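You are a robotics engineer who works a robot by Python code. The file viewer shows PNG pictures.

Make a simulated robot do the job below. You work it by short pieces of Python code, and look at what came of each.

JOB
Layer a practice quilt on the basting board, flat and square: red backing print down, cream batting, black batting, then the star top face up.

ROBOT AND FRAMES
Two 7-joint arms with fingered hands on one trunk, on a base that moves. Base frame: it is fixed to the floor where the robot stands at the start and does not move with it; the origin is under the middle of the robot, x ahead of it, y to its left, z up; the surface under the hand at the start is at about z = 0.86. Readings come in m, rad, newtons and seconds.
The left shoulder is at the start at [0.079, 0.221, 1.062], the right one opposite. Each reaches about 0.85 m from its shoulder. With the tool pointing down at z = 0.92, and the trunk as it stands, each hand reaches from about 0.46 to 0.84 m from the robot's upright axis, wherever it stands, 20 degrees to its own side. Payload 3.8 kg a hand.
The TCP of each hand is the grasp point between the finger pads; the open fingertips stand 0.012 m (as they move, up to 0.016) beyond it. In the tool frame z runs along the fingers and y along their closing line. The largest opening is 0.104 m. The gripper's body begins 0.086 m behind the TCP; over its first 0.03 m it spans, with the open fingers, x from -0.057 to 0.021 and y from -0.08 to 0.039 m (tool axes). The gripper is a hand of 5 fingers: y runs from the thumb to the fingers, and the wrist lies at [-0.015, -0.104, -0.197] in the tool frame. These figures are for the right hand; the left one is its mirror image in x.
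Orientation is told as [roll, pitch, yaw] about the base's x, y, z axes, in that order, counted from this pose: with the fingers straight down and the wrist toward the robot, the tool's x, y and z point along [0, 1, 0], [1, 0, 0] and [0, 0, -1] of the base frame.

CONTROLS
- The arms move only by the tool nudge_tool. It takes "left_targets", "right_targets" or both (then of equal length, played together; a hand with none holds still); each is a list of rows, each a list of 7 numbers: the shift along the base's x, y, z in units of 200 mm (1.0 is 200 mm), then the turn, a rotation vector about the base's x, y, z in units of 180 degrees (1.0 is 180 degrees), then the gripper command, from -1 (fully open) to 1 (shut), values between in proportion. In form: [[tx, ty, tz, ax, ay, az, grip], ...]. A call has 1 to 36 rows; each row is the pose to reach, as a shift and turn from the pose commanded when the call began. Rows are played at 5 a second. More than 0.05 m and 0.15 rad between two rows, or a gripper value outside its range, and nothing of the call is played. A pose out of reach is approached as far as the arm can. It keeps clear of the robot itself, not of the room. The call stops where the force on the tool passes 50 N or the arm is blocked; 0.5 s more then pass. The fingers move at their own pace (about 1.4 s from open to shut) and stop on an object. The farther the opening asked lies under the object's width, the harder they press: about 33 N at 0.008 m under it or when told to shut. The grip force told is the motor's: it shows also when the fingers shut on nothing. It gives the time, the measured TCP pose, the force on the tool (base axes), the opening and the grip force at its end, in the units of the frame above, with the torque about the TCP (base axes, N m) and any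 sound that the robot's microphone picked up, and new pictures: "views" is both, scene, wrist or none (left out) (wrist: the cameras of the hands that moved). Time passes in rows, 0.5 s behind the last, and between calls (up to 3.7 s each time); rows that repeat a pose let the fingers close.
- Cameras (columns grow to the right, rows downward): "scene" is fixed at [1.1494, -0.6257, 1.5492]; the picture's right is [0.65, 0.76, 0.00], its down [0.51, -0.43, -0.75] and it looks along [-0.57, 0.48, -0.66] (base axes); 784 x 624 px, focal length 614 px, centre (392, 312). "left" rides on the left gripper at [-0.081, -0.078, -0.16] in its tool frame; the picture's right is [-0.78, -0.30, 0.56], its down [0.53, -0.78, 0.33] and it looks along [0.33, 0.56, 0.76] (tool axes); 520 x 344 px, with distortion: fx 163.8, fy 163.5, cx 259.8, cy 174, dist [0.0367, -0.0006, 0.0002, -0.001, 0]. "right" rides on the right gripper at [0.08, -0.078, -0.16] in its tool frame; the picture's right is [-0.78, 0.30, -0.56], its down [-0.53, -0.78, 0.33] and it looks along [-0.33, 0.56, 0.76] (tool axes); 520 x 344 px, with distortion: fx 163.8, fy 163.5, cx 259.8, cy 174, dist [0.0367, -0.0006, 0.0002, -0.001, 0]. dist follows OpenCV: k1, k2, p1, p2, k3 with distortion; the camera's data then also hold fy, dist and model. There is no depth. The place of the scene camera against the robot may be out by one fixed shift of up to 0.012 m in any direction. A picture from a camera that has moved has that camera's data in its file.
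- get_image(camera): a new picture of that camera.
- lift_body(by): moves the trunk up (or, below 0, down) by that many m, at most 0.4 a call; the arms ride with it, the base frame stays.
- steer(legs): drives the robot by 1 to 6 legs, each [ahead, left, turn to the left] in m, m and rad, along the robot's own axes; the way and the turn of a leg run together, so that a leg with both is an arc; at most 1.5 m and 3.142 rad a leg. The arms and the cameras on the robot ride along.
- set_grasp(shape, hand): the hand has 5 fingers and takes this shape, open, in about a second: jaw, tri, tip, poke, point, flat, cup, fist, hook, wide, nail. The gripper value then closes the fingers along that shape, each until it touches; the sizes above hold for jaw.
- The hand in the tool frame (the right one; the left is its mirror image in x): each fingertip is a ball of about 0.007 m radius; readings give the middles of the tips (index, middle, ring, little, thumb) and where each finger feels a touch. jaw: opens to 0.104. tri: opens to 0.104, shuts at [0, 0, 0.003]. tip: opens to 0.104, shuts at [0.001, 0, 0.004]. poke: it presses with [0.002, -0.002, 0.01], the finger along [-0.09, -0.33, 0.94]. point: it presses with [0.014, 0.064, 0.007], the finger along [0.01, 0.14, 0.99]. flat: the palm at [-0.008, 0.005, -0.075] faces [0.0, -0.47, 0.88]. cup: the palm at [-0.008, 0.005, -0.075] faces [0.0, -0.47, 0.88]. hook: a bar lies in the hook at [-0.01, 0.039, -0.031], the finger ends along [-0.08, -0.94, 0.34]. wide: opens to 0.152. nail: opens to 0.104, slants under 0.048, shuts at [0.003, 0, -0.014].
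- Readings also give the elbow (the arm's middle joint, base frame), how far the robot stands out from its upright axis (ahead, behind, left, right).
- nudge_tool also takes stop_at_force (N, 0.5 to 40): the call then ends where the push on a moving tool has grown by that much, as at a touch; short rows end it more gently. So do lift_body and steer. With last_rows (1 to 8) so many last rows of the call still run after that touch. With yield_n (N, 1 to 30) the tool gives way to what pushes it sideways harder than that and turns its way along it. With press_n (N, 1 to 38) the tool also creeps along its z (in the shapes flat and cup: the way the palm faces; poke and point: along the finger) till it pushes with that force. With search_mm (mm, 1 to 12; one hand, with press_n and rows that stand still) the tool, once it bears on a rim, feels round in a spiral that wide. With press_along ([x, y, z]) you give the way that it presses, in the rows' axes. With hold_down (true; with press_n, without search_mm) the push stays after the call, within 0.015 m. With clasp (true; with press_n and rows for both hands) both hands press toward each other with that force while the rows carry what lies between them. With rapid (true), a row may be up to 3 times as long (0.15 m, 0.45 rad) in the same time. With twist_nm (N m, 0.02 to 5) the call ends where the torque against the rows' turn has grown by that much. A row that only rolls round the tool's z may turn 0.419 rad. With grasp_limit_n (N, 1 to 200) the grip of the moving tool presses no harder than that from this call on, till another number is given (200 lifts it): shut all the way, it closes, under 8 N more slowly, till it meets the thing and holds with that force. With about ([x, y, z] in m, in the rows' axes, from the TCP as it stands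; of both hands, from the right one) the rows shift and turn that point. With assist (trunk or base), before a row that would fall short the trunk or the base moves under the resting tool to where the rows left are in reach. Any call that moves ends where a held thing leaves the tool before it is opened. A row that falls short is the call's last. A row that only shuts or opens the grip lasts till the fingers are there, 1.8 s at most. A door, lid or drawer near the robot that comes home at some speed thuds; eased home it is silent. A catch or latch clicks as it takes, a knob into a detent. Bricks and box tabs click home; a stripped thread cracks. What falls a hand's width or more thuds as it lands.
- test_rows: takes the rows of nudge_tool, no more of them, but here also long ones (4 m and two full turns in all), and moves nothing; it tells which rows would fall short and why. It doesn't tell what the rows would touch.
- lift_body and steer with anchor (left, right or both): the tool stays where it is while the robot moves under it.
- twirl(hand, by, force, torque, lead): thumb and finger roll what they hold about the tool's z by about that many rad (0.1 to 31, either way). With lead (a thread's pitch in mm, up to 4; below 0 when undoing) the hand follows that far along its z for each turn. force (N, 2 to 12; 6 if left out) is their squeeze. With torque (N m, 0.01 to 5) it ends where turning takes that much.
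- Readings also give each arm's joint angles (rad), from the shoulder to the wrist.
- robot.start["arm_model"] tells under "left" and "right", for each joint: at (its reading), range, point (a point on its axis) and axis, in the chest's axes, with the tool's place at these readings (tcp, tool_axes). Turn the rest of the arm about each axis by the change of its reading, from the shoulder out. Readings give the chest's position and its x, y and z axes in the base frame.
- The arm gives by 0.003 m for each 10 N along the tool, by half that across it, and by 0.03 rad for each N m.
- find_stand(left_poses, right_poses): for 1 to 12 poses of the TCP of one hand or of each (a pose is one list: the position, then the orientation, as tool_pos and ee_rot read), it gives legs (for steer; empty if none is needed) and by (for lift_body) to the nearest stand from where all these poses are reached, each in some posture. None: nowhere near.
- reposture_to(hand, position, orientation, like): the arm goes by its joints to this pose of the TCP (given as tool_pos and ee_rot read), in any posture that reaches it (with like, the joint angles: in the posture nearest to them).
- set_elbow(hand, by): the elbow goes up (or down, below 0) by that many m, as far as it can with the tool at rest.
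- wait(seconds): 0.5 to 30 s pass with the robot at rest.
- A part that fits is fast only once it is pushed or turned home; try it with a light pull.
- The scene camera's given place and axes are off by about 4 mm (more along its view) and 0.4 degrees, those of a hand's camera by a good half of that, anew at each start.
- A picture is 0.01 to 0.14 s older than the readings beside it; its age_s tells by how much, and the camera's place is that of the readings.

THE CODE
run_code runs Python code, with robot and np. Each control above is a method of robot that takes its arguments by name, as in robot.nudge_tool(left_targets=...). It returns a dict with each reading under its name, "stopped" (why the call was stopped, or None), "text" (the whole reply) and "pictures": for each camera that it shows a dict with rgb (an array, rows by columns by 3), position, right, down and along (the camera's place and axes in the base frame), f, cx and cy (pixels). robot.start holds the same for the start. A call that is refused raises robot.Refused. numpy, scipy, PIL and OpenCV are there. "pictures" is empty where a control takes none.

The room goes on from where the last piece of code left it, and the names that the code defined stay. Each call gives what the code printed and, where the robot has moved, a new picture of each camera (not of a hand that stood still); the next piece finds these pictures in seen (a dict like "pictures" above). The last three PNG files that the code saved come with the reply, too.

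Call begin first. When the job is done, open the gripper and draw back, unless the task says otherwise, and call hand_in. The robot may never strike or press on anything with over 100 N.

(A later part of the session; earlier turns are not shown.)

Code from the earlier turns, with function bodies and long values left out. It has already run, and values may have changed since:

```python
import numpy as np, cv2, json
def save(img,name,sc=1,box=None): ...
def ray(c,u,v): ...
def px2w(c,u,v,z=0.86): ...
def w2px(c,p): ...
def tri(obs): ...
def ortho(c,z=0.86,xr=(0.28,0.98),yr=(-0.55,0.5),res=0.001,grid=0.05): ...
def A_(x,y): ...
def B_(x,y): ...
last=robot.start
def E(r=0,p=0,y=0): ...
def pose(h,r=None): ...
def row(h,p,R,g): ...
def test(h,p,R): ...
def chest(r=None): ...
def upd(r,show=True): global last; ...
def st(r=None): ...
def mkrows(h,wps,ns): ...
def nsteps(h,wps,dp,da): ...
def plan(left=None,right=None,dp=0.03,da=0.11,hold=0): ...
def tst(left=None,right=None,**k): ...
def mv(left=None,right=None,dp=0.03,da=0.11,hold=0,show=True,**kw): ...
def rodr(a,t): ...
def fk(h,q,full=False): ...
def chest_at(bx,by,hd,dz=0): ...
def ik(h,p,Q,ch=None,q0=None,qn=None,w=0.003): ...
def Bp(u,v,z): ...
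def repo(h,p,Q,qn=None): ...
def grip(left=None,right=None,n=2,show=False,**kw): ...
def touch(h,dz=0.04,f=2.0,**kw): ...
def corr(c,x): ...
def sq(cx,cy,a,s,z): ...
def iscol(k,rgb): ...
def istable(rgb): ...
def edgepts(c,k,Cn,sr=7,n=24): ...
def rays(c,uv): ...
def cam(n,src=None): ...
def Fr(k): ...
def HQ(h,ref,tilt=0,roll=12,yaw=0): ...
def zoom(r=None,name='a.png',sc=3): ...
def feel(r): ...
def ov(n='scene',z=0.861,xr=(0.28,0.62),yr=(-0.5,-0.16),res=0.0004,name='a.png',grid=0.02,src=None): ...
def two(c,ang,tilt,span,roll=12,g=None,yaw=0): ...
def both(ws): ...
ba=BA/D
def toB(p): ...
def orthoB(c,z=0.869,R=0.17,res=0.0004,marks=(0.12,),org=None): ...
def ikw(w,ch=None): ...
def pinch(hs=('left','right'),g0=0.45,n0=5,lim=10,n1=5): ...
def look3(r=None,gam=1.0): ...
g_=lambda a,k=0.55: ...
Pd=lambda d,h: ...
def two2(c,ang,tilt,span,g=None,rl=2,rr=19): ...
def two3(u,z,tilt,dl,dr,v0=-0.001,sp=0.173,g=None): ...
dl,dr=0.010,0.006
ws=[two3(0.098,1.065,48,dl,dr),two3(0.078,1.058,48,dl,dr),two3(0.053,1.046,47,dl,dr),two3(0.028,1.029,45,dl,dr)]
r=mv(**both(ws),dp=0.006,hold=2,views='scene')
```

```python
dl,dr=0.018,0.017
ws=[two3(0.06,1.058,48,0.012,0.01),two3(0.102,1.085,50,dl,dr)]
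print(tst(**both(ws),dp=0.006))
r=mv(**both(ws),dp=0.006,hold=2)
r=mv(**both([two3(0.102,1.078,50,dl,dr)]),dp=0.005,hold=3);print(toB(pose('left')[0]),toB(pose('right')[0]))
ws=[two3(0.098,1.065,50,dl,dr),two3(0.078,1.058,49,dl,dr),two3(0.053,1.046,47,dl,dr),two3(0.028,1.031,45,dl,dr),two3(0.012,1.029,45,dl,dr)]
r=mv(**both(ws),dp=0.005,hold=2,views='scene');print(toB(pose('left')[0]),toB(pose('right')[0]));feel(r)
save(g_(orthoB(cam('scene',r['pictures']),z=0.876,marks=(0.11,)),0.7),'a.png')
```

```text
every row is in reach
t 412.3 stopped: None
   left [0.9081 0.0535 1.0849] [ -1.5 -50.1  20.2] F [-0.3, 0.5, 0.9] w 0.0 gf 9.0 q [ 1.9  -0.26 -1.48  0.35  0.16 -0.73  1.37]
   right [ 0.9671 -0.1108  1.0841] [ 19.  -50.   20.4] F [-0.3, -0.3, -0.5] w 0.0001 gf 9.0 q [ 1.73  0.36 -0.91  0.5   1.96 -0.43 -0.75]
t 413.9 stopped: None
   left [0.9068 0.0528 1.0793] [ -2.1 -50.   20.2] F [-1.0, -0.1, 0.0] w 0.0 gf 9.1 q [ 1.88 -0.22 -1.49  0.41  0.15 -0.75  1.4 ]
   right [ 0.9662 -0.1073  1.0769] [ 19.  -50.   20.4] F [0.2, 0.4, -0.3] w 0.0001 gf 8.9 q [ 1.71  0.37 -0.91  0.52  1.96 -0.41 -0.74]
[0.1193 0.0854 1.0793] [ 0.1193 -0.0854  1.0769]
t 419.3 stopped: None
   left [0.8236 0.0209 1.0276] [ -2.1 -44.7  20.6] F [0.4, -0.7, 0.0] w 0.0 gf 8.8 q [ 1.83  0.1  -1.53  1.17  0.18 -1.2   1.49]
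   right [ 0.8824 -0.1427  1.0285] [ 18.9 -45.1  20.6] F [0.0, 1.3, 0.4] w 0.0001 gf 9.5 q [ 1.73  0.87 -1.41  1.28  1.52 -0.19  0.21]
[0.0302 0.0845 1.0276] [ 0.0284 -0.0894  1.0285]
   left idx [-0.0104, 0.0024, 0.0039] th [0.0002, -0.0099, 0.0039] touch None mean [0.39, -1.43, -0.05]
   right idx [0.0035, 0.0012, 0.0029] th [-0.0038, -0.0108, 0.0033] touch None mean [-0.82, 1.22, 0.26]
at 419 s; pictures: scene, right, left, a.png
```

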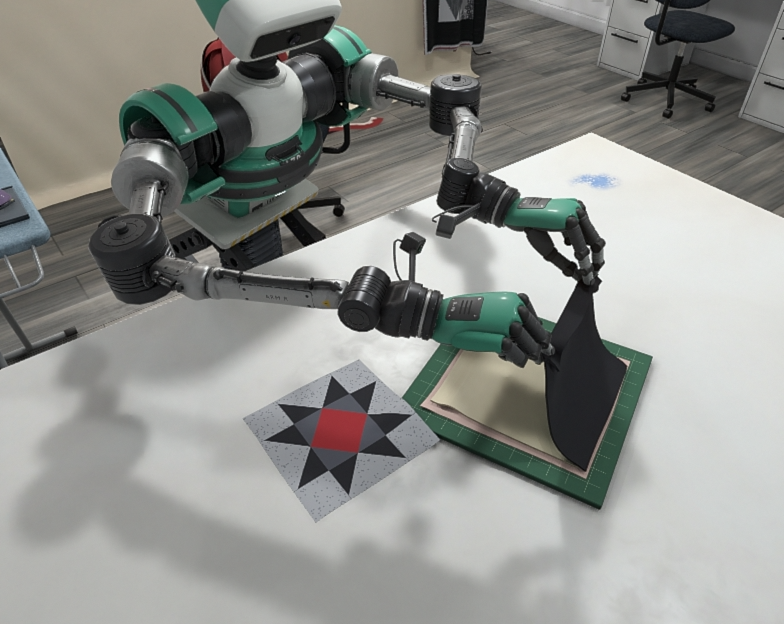

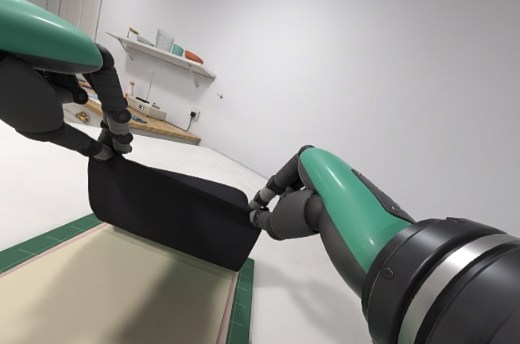

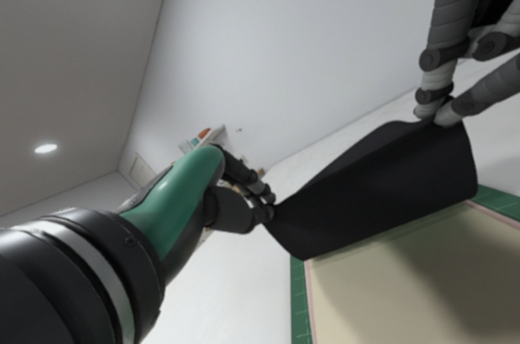

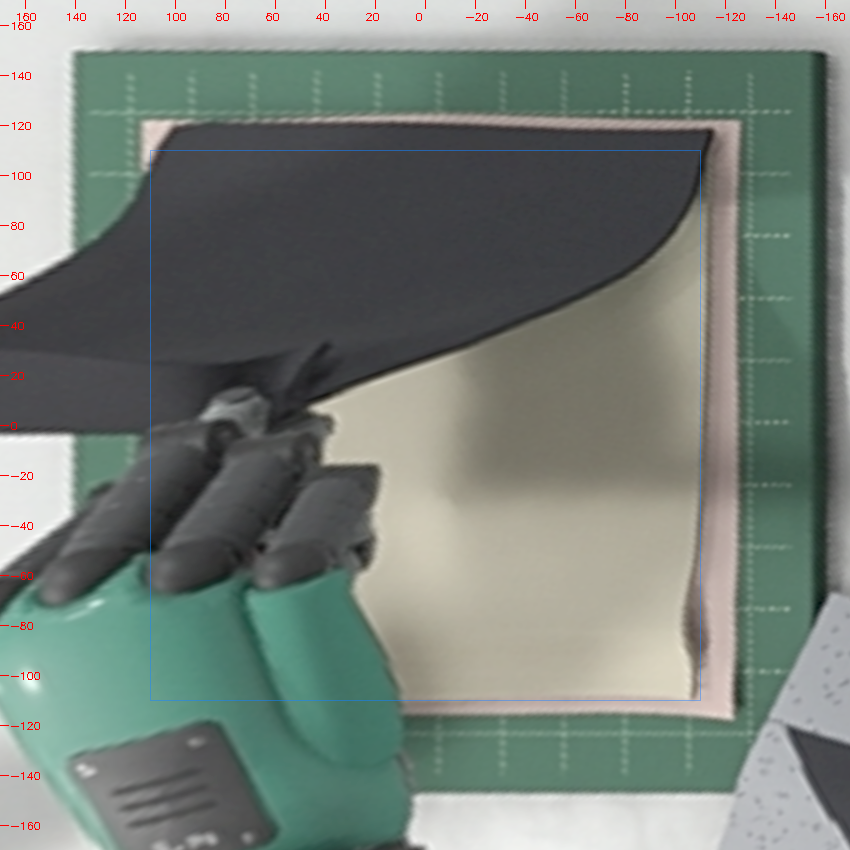

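```python
r=mv(**both([two3(0.029,1.028,45,0,0,v0=0.0,sp=0.167)]),dp=0.003,hold=0,show=False)
r=mv(**both([two3(0.018,1.028,45,0,0,v0=0.0,sp=0.167)]),dp=0.002,hold=2,views='scene');print(toB(pose('left')[0]),toB(pose('right')[0]));feel(r)
save(g_(orthoB(cam('scene',r['pictures']),z=0.876,marks=(0.11,)),0.7),'a.png')
```

```text
t 421.9 stopped: None
   left [0.812  0.0172 1.0265] [ -2.3 -45.3  20.9] F [-0.1, 0.5, -0.6] w 0.0 gf 9.2 q [ 1.82  0.12 -1.53  1.24  0.16 -1.25  1.51]
   right [ 0.8716 -0.1401  1.0279] [ 19.  -45.   20.6] F [0.0, -0.3, 0.3] w 0.0001 gf 9.5 q [ 1.72  0.9  -1.41  1.35  1.34 -0.19  0.4 ]
[0.0181 0.085  1.0265] [ 0.0192 -0.0832  1.0279]
   left idx [-0.0104, 0.0024, 0.0039] th [0.0002, -0.0099, 0.0039] touch None mean [-0.21, 0.09, 0.21]
   right idx [0.0035, 0.0012, 0.0029] th [-0.0038, -0.0108, 0.0033] touch None mean [0.22, -0.08, -0.08]
at 422 s; pictures: scene, right, left, a.png
```

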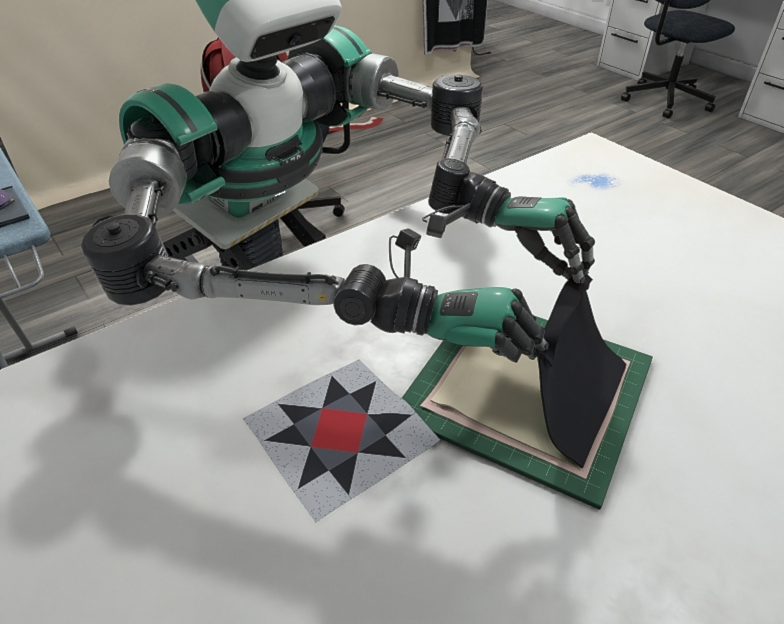

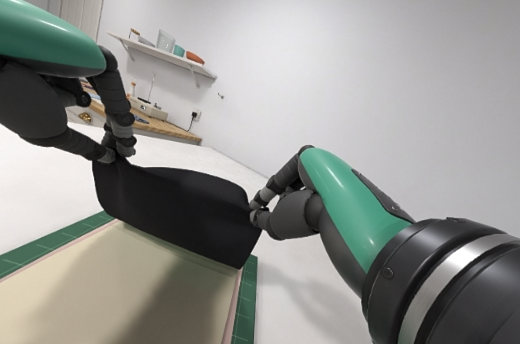

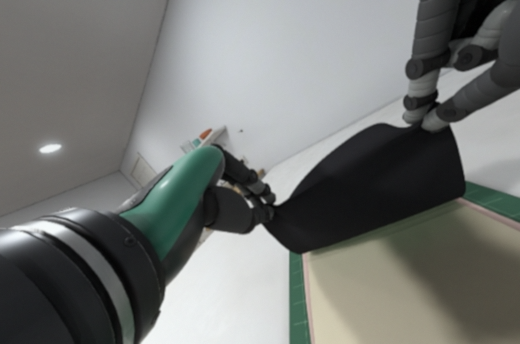

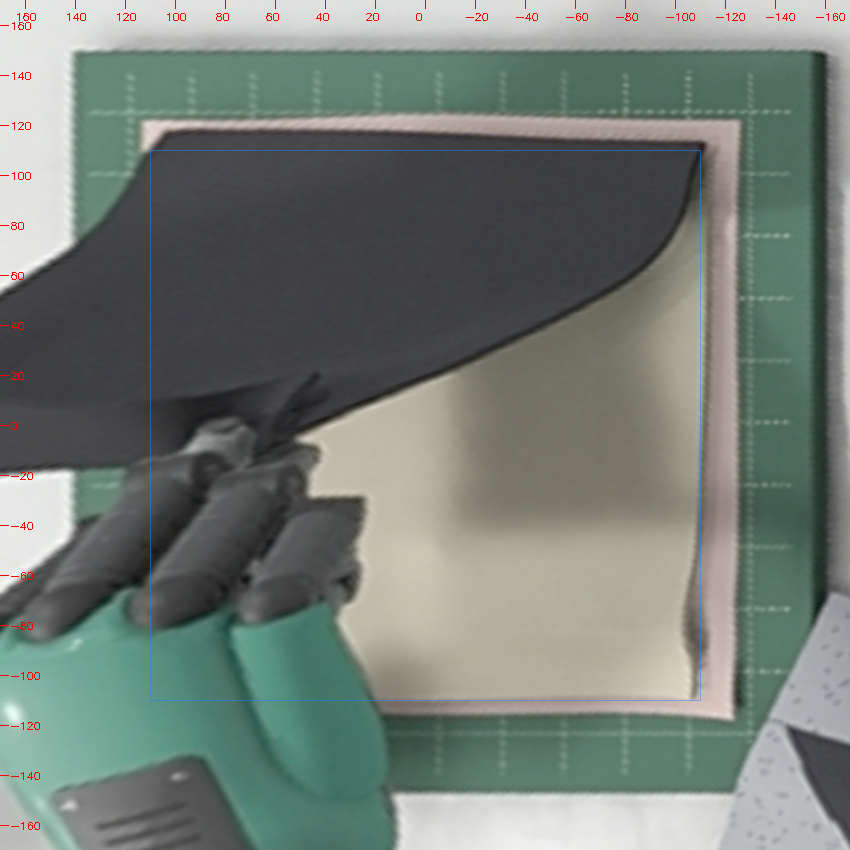

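```python
r=mv(**both([two3(0.016,1.027,45,-0.003,0.002,v0=0.0,sp=0.167)]),dp=0.002,hold=1,views='scene');print(toB(pose('left')[0]),toB(pose('right')[0]))
save(g_(orthoB(cam('scene',r['pictures']),z=0.876,marks=(0.11,)),0.7),'b.png')
ws=[two3(0.006,1.0,44,0,0,0.0,0.167),two3(-0.026,0.96,42,0,0,0.0,0.167),two3(-0.052,0.928,40,0,0,0.0,0.167)]
r=mv(**both(ws),dp=0.006,hold=2,views='scene');print(toB(pose('left')[0]),toB(pose('right')[0]));feel(r);print(last['left_elbow'],last['right_elbow'])
save(g_(orthoB(cam('scene',r['pictures']),z=0.876,marks=(0.11,)),0.7),'a.png')
```

```text
t 423.0 stopped: None
   left [0.8074 0.0112 1.0273] [ -2.1 -44.7  20.1] F [0.1, -0.6, -0.1] w 0.0 gf 8.7 q [ 1.82  0.12 -1.52  1.25  0.17 -1.25  1.5 ]
   right [ 0.8706 -0.1416  1.0254] [ 18.9 -45.   20.1] F [-0.3, 0.3, 0.5] w 0.0001 gf 8.8 q [ 1.71  0.91 -1.4   1.36  1.26 -0.2   0.47]
[0.0117 0.081  1.0273] [ 0.0177 -0.0842  1.0254]
t 427.7 stopped: None
   left [ 0.7453 -0.0076  0.9293] [ -1.7 -40.3  20.3] F [0.1, -0.4, 0.5] w 0.0 gf 9.1 q [ 1.69  0.18 -1.61  1.5   0.11 -1.42  1.63]
   right [ 0.8041 -0.1652  0.929 ] [ 19.3 -40.2  20.3] F [-0.5, 0.6, -0.1] w 0.0001 gf 9.2 q [ 1.32  1.09 -1.15  1.66  0.83 -0.22  0.79]
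[-0.0531  0.085   0.9293] [-0.0529 -0.0832  0.929 ]
   left idx [-0.0104, 0.0024, 0.0039] th [0.0002, -0.0099, 0.0039] touch None mean [0.04, -0.31, -0.29]
   right idx [0.0035, 0.0012, 0.0029] th [-0.0038, -0.0108, 0.0033] touch None mean [-0.23, -0.15, -0.19]
[0.3733, 0.2195, 1.0367] [0.3857, -0.5068, 1.0075]
at 428 s; pictures: scene, right, left, b.png, a.png
```

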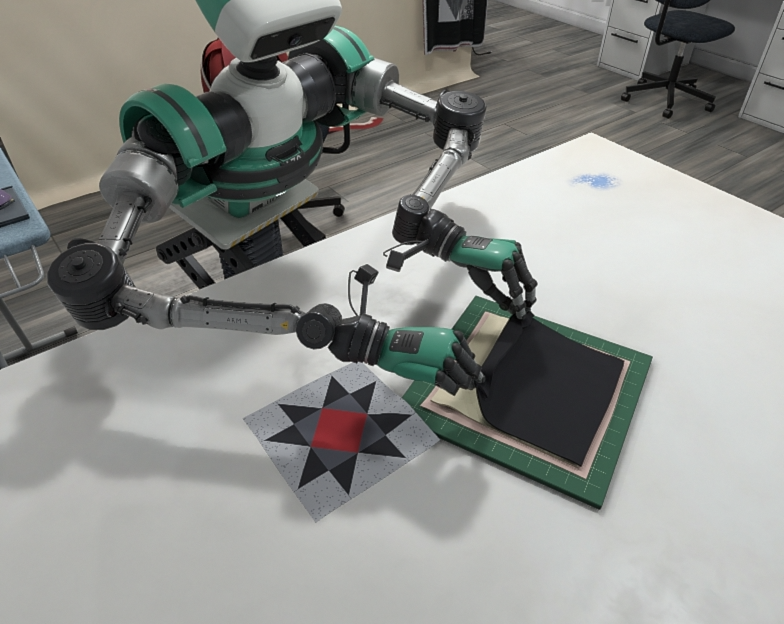

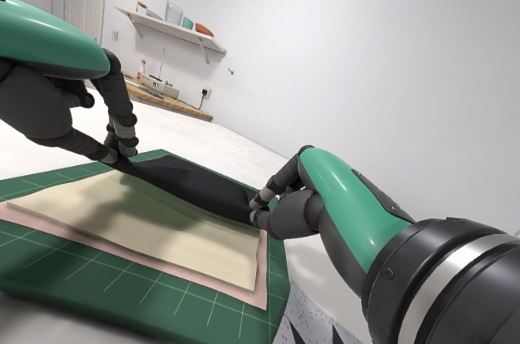

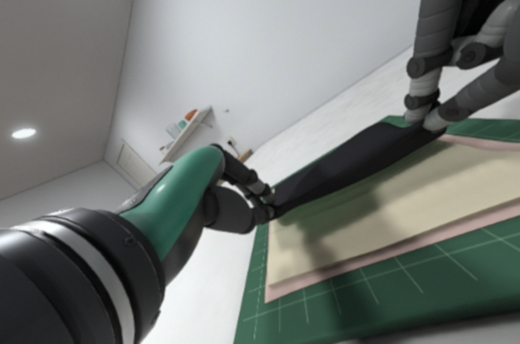

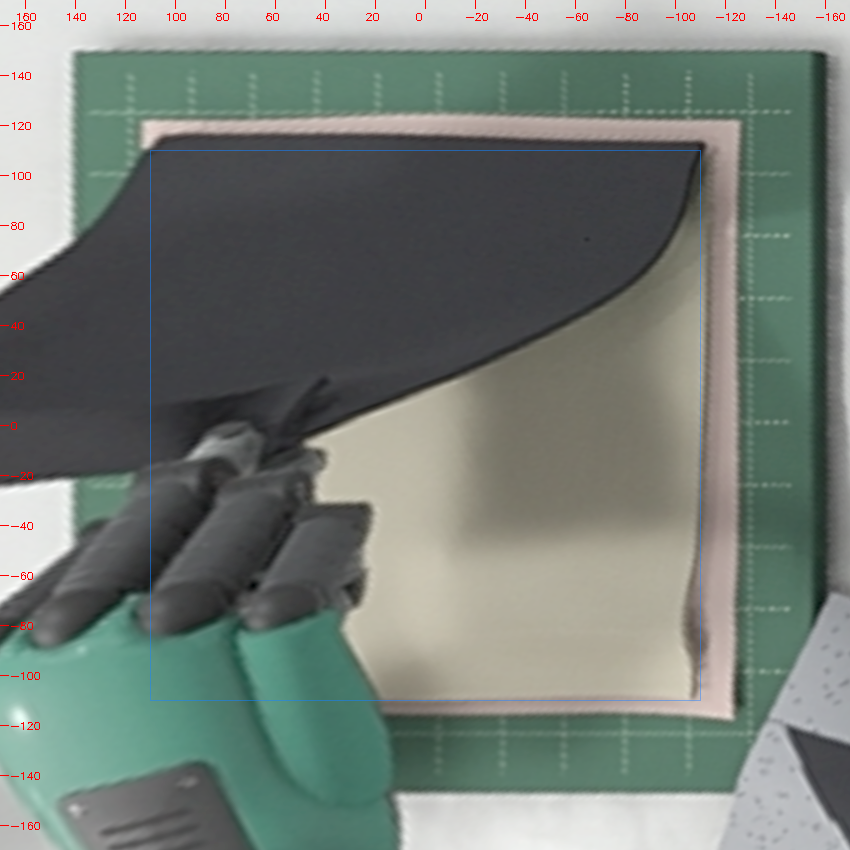

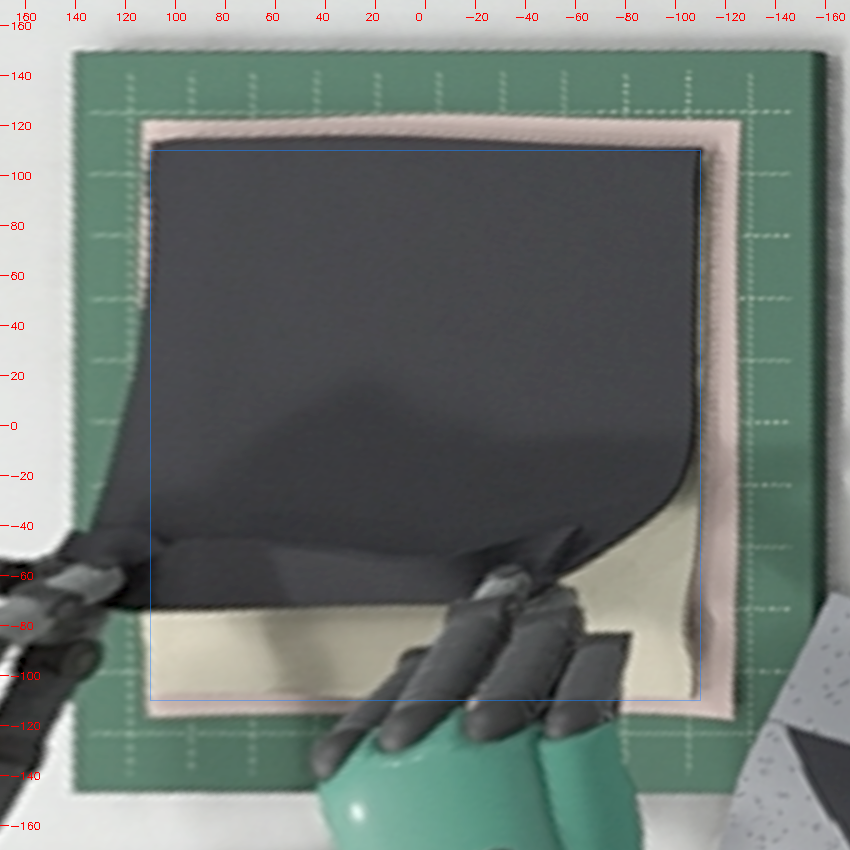

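```python
ws=[two3(-0.062,0.914,39,0.002,0,0.0,0.167),two3(-0.067,0.905,38,0.003,0,0.0,0.167)]
r=mv(**both(ws),dp=0.004,hold=2,views='scene');print(toB(pose('left')[0]),toB(pose('right')[0]))
save(g_(orthoB(cam('scene',r['pictures']),z=0.876,marks=(0.11,)),0.7),'a.png')
pl,Ql=pose('left');pr,Qr=pose('right')
r=mv(left=(pl+[0,0,0.003],Ql,0.45),right=(pr+[0,0,0.003],Qr,0.45),dp=0.005,hold=5,views='both');feel(r)
save(g_(r['pictures']['scene']['rgb'],0.7),'b.png',4,(400,280,660,500));save(g_(r['pictures']['right']['rgb'],0.6),'c.png',3,(0,60,340,320))
```

```text
t 429.8 stopped: None
   left [ 0.7373 -0.0137  0.905 ] [ -2.1 -37.7  20.5] F [0.0, 0.3, -0.1] w 0.0 gf 8.6 q [ 1.65  0.18 -1.61  1.5   0.11 -1.43  1.64]
   right [ 0.7899 -0.1699  0.9055] [ 19.  -37.8  20.5] F [-0.2, 0.6, -0.5] w 0.0001 gf 8.7 q [ 1.27  1.11 -1.14  1.69  0.81 -0.23  0.81]
[-0.0627  0.0821  0.905 ] [-0.0678 -0.0827  0.9055]
t 431.5 stopped: None
   left [ 0.7378 -0.0129  0.9064] [ -2.1 -37.7  20.3] F [0.2, -0.5, 1.1] w 0.0288 gf 0.1 q [ 1.66  0.18 -1.6   1.51  0.12 -1.43  1.63]
   right [ 0.7912 -0.1701  0.9078] [ 19.  -37.8  20.5] F [0.9, 0.0, -0.2] w 0.0249 gf 1.5 q [ 1.28  1.12 -1.15  1.69  0.83 -0.24  0.8 ]
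   left idx [-0.0087, 0.0223, 0.0037] th [-0.0001, -0.0215, 0.0027] touch None mean [0.02, 0.08, 0.25]
   right idx [0.0014, 0.0177, 0.0031] th [0.0004, -0.0138, 0.0018] touch None mean [-0.21, -0.06, -0.31]
at 432 s; pictures: scene, right, left, a.png, b.png, c.png
```

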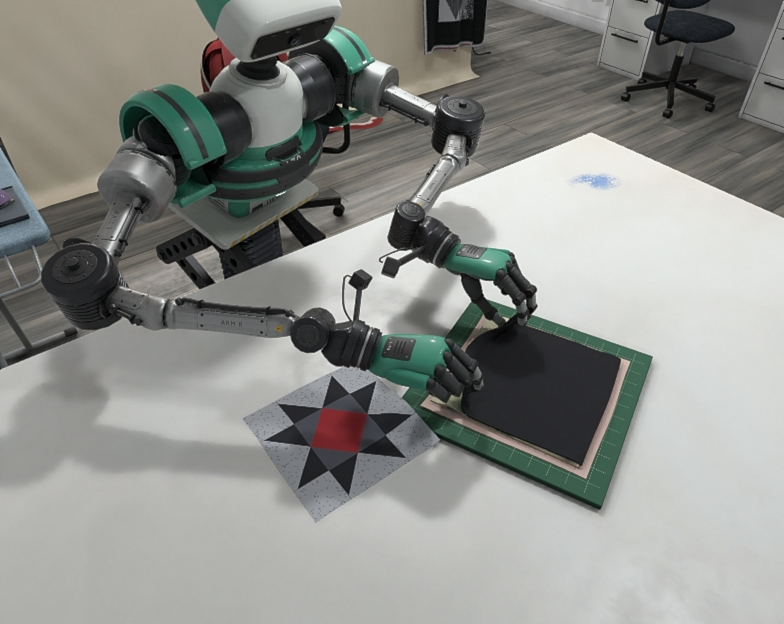

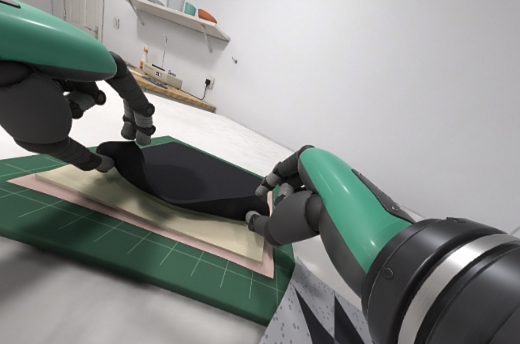

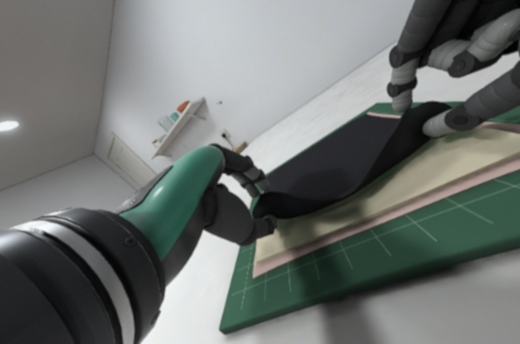

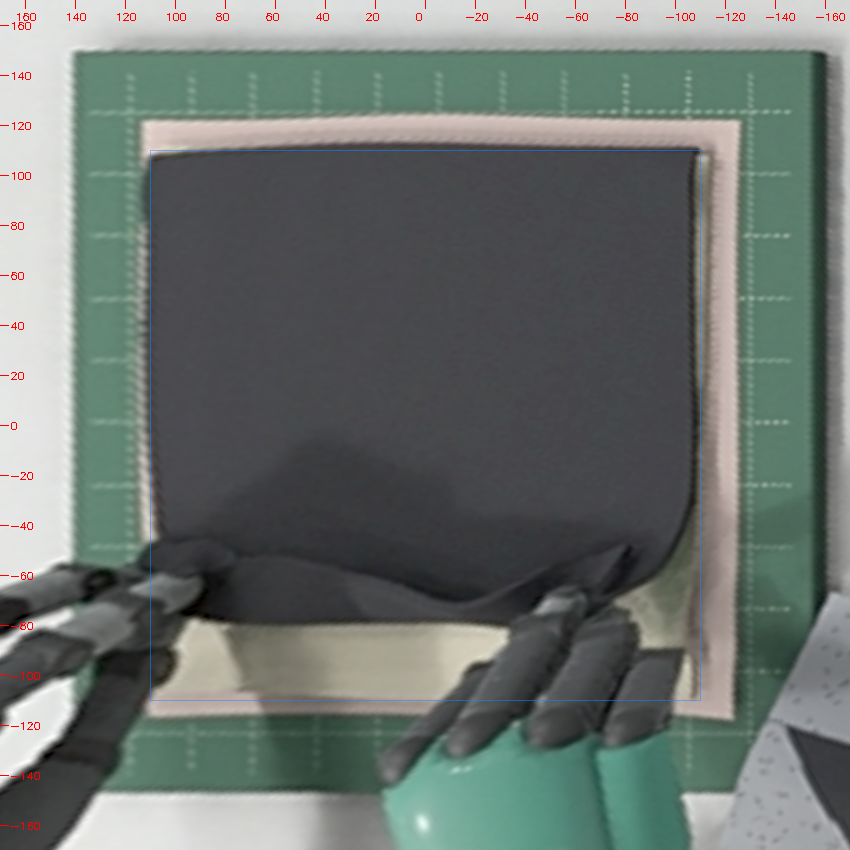

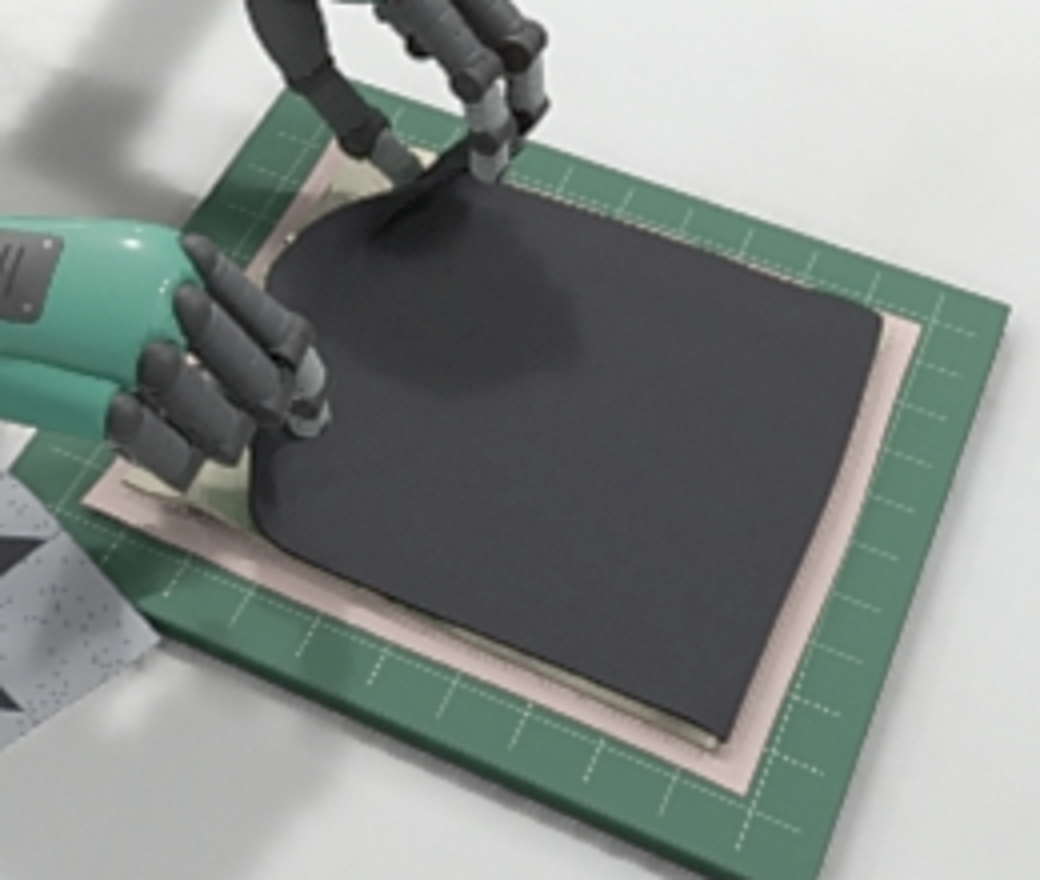

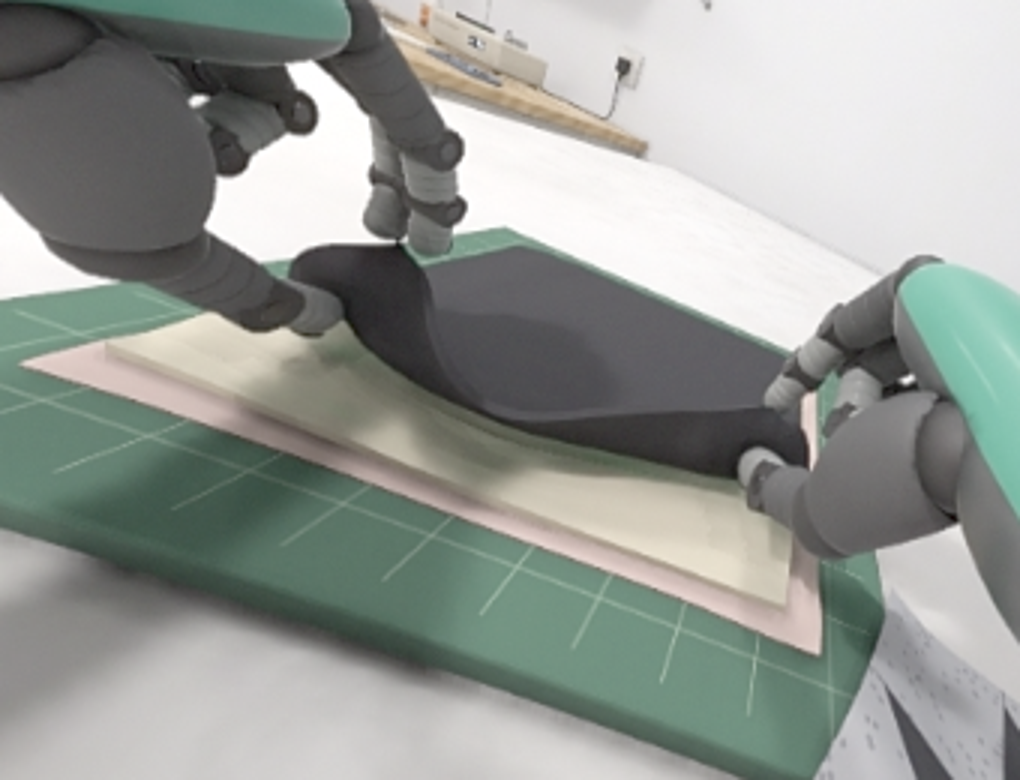

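```python
ws=[two3(-0.085,0.916,38,0,0,0.0,0.168,0.35),two3(-0.145,0.935,35,0,0,0.0,0.17,0.35)]
r=mv(**both(ws),dp=0.005,hold=1,views='both');save(g_(r['pictures']['right']['rgb'],0.6),'c.png',3,(0,60,340,320))
r=mv(**both([two3(-0.22,0.98,15,0,0,0.02,0.2,0.4)]),dp=0.02,hold=1,views='both')
save(g_(orthoB(cam('scene',r['pictures']),z=0.876,marks=(0.11,)),0.7),'a.png');save(g_(r['pictures']['scene']['rgb'],0.6),'b.png',4,(400,280,660,500))
```

```text
t 435.9 stopped: None
   left [ 0.6595 -0.0397  0.9347] [ -2.2 -35.6  20.4] F [0.7, 0.3, 0.1] w 0.0324 gf 0.1 q [ 1.68  0.21 -1.56  1.79  0.18 -1.69  1.62]
   right [ 0.7193 -0.1994  0.9345] [ 19.  -34.9  20.2] F [-0.3, 0.3, 0.8] w 0.0339 gf 0.1 q [ 1.2   1.38 -1.05  2.    0.83 -0.32  0.92]
t 437.6 stopped: None
   left [ 0.5754 -0.0338  0.9812] [ -1.7 -14.6  20.1] F [0.1, -0.2, 0.1] w 0.0311 gf 0.2 q [ 1.74  0.27 -1.29  1.95  0.66 -1.9   1.52]
   right [ 0.6458 -0.22    0.9819] [ 18.9 -14.9  20.9] F [0.9, -0.3, -0.9] w 0.0331 gf 0.1 q [ 1.41  1.48 -0.97  2.12  1.46 -0.82  0.62]
at 438 s; pictures: scene, right, left, c.png, a.png, b.png
```

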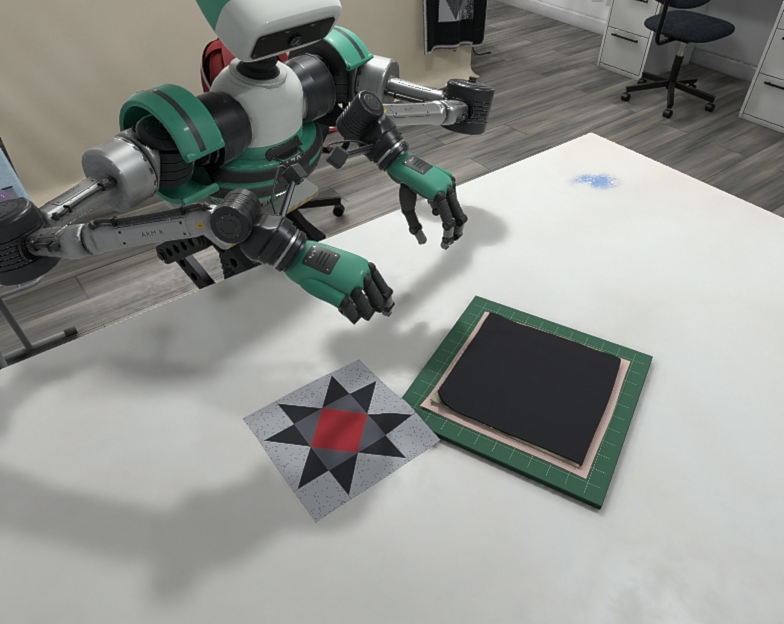

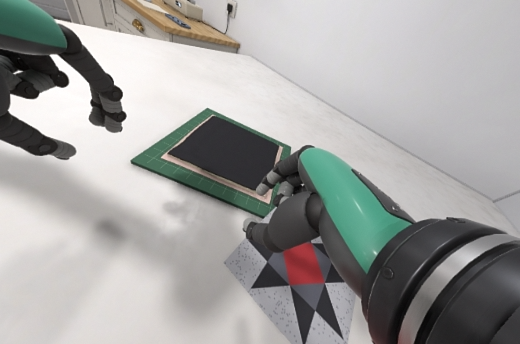

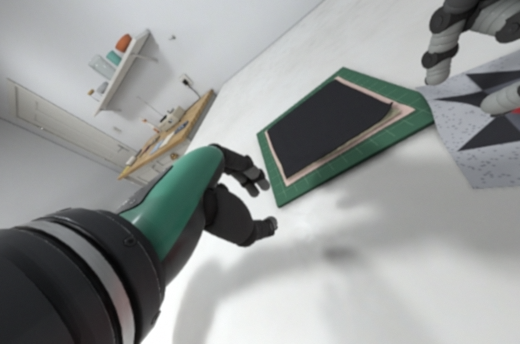

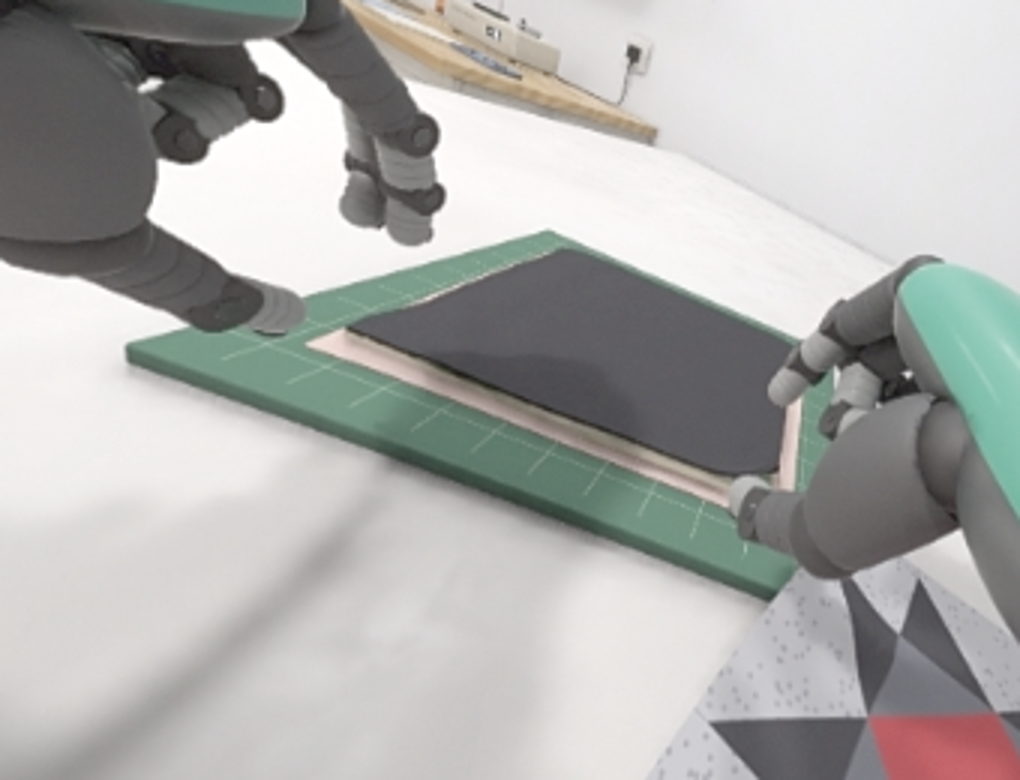

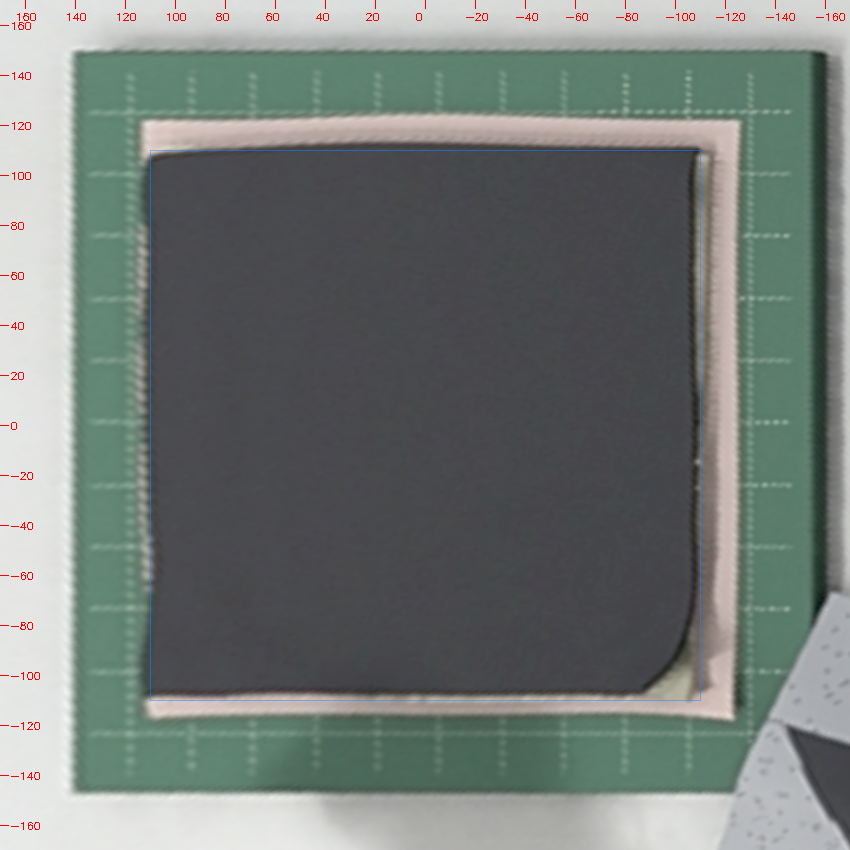

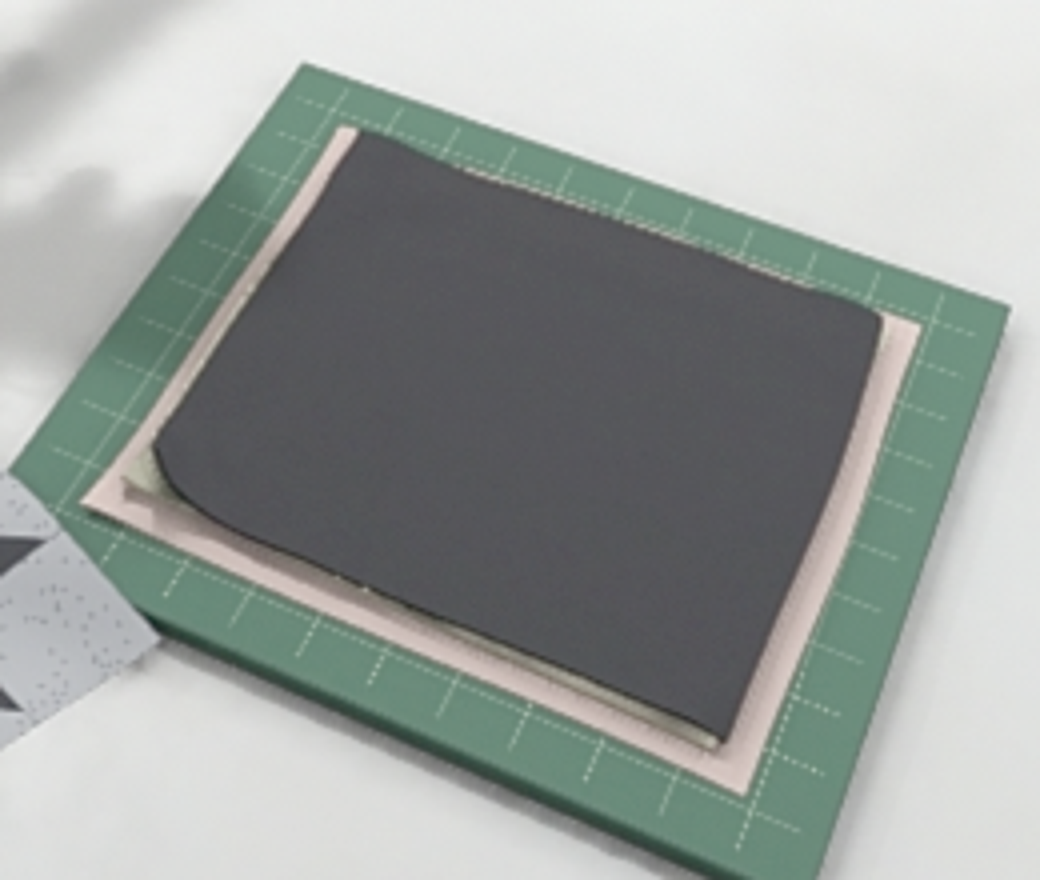

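```python
r=mv(right=(Bp(-0.13,-0.20,0.925),HQ('right',ba,15,25),0.4),left=(Bp(-0.15,0.04,0.93),HQ('left',ba,20,2),0.4),dp=0.02,hold=3,views='both')
save(g_(r['pictures']['right']['rgb'],0.6),'b.png',6,(110,100,280,250))
save(g_(r['pictures']['left']['rgb'],0.6),'a.png',6,(330,70,500,220))
save(g_(r['pictures']['scene']['rgb'],0.6),'c.png',8,(405,360,515,450))
```

```text
t 440.2 stopped: None
   left [ 0.6716 -0.0832  0.9296] [ -2.1 -19.9  20.9] F [-0.3, -0.1, 0.3] w 0.0311 gf 0.1 q [ 1.71  0.04 -1.45  1.54  0.47 -1.65  1.53]
   right [ 0.7709 -0.3032  0.9229] [ 25.  -15.   19.8] F [0.0, 0.5, 0.5] w 0.0331 gf 0.1 q [ 1.36  1.25 -1.03  1.46  1.89 -0.77 -0.05]
at 440 s; pictures: scene, right, left, b.png, a.png, c.png
```

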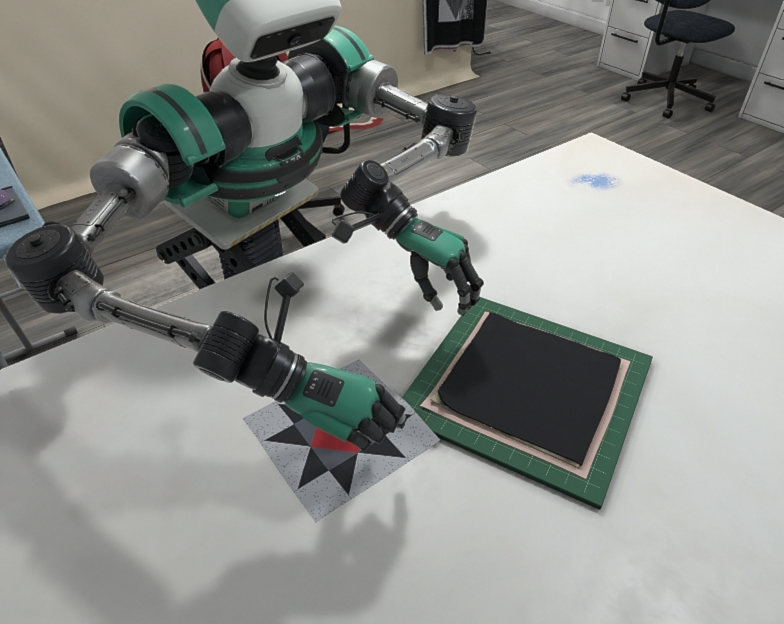

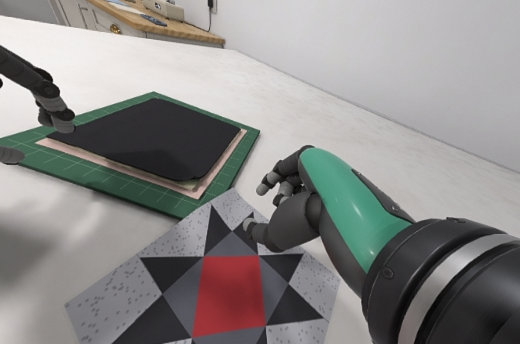

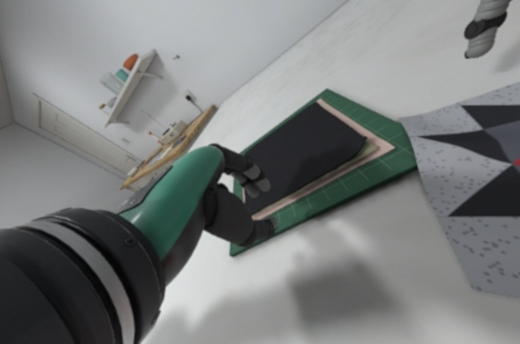

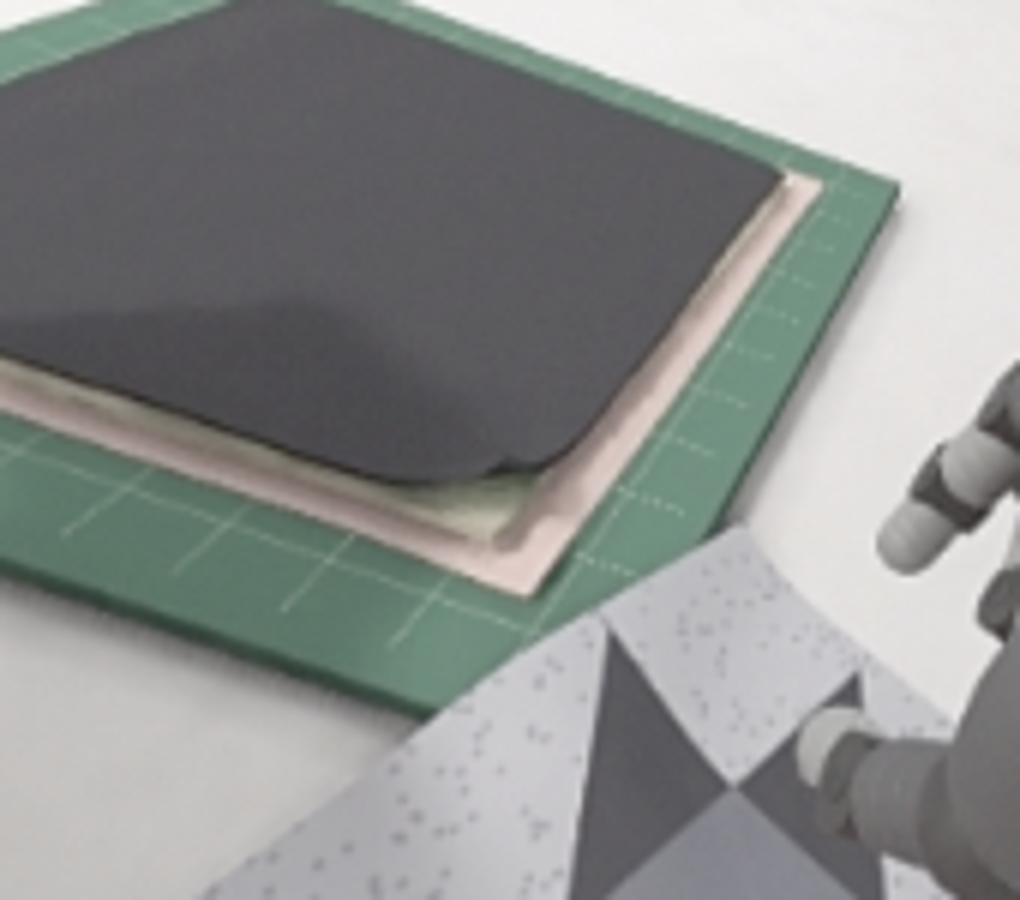

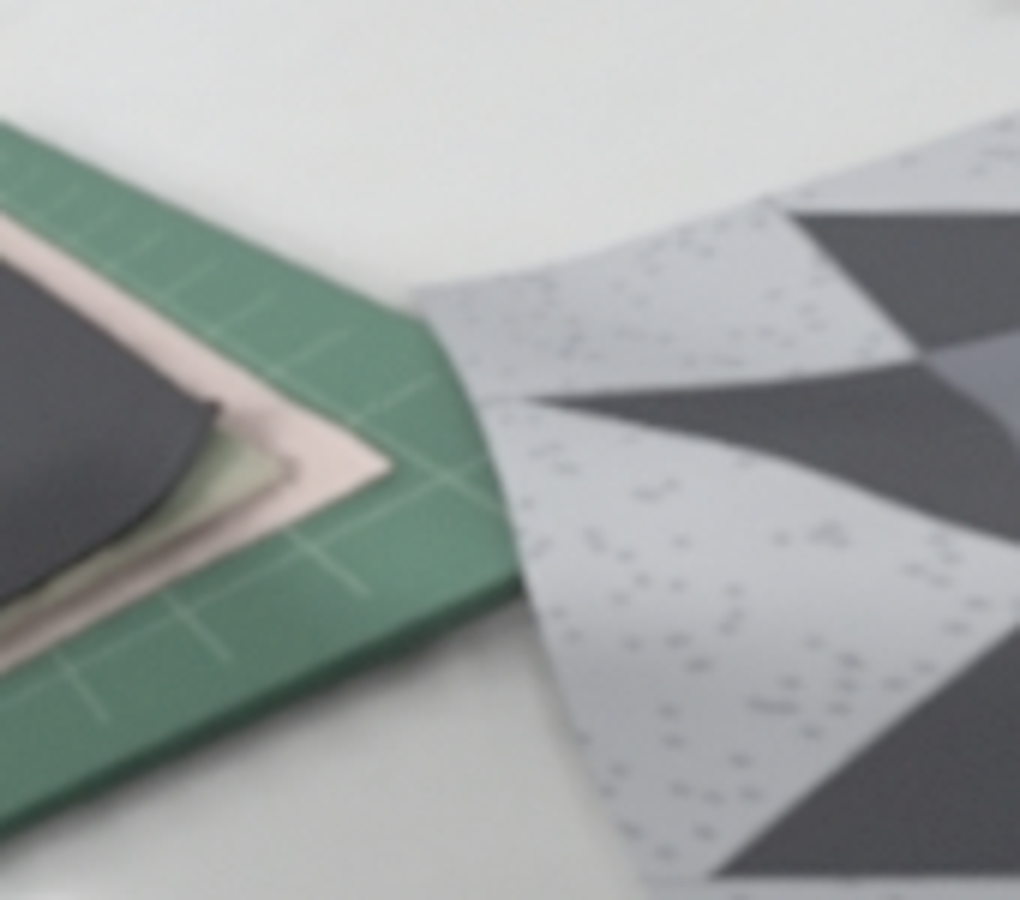

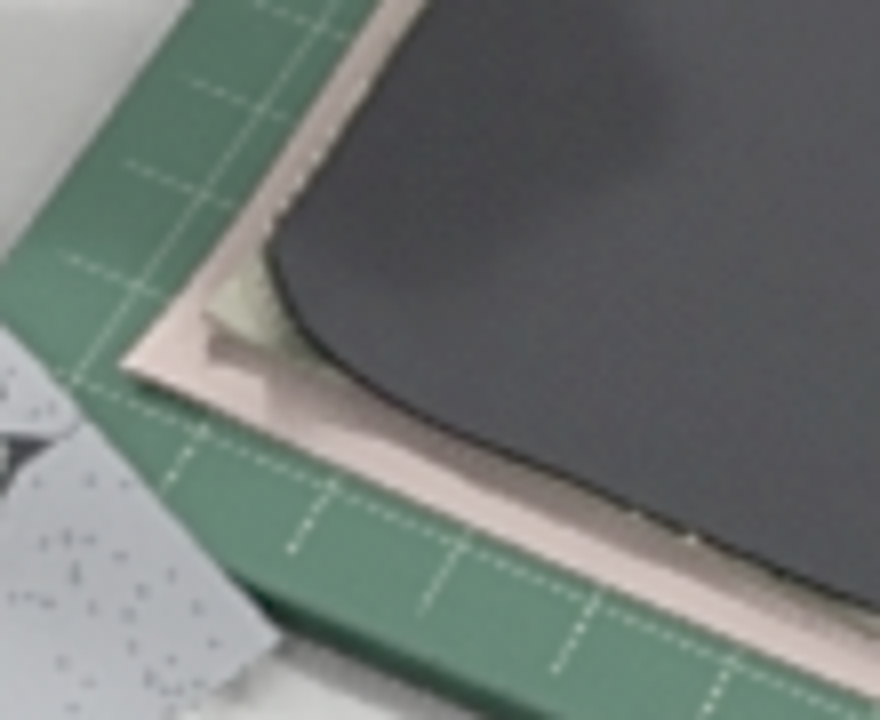

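```python
cs,cr,cl=cam('scene',r['pictures']),cam('right',r['pictures']),cam('left',r['pictures'])
f=lambda x0,y0,s,x,y:(x0+(x+0.5)/s-0.5,y0+(y+0.5)/s-0.5)
for nm,a,b,c in (('black',(507,456),(218,402),(268,250)),('cream',(497,540),(295,465),(205,315)),('red',(530,597),(392,466),(120,366))):
    p,e=tri([(cr,*f(110,100,6,*a)),(cl,*f(330,70,6,*b)),(cs,*f(405,360,8,*c))]);print(nm,toB(p),np.round(e,4))
```

```text
black [-0.0999 -0.103   0.8952] [0.0012 0.0003 0.001 ]
cream [-0.1099 -0.1076  0.8777] [0.0011 0.0009 0.0011]
red [-0.1187 -0.1207  0.8727] [0.0009 0.001  0.0002]
at 440 s; pictures: none, as the robot has not moved
```

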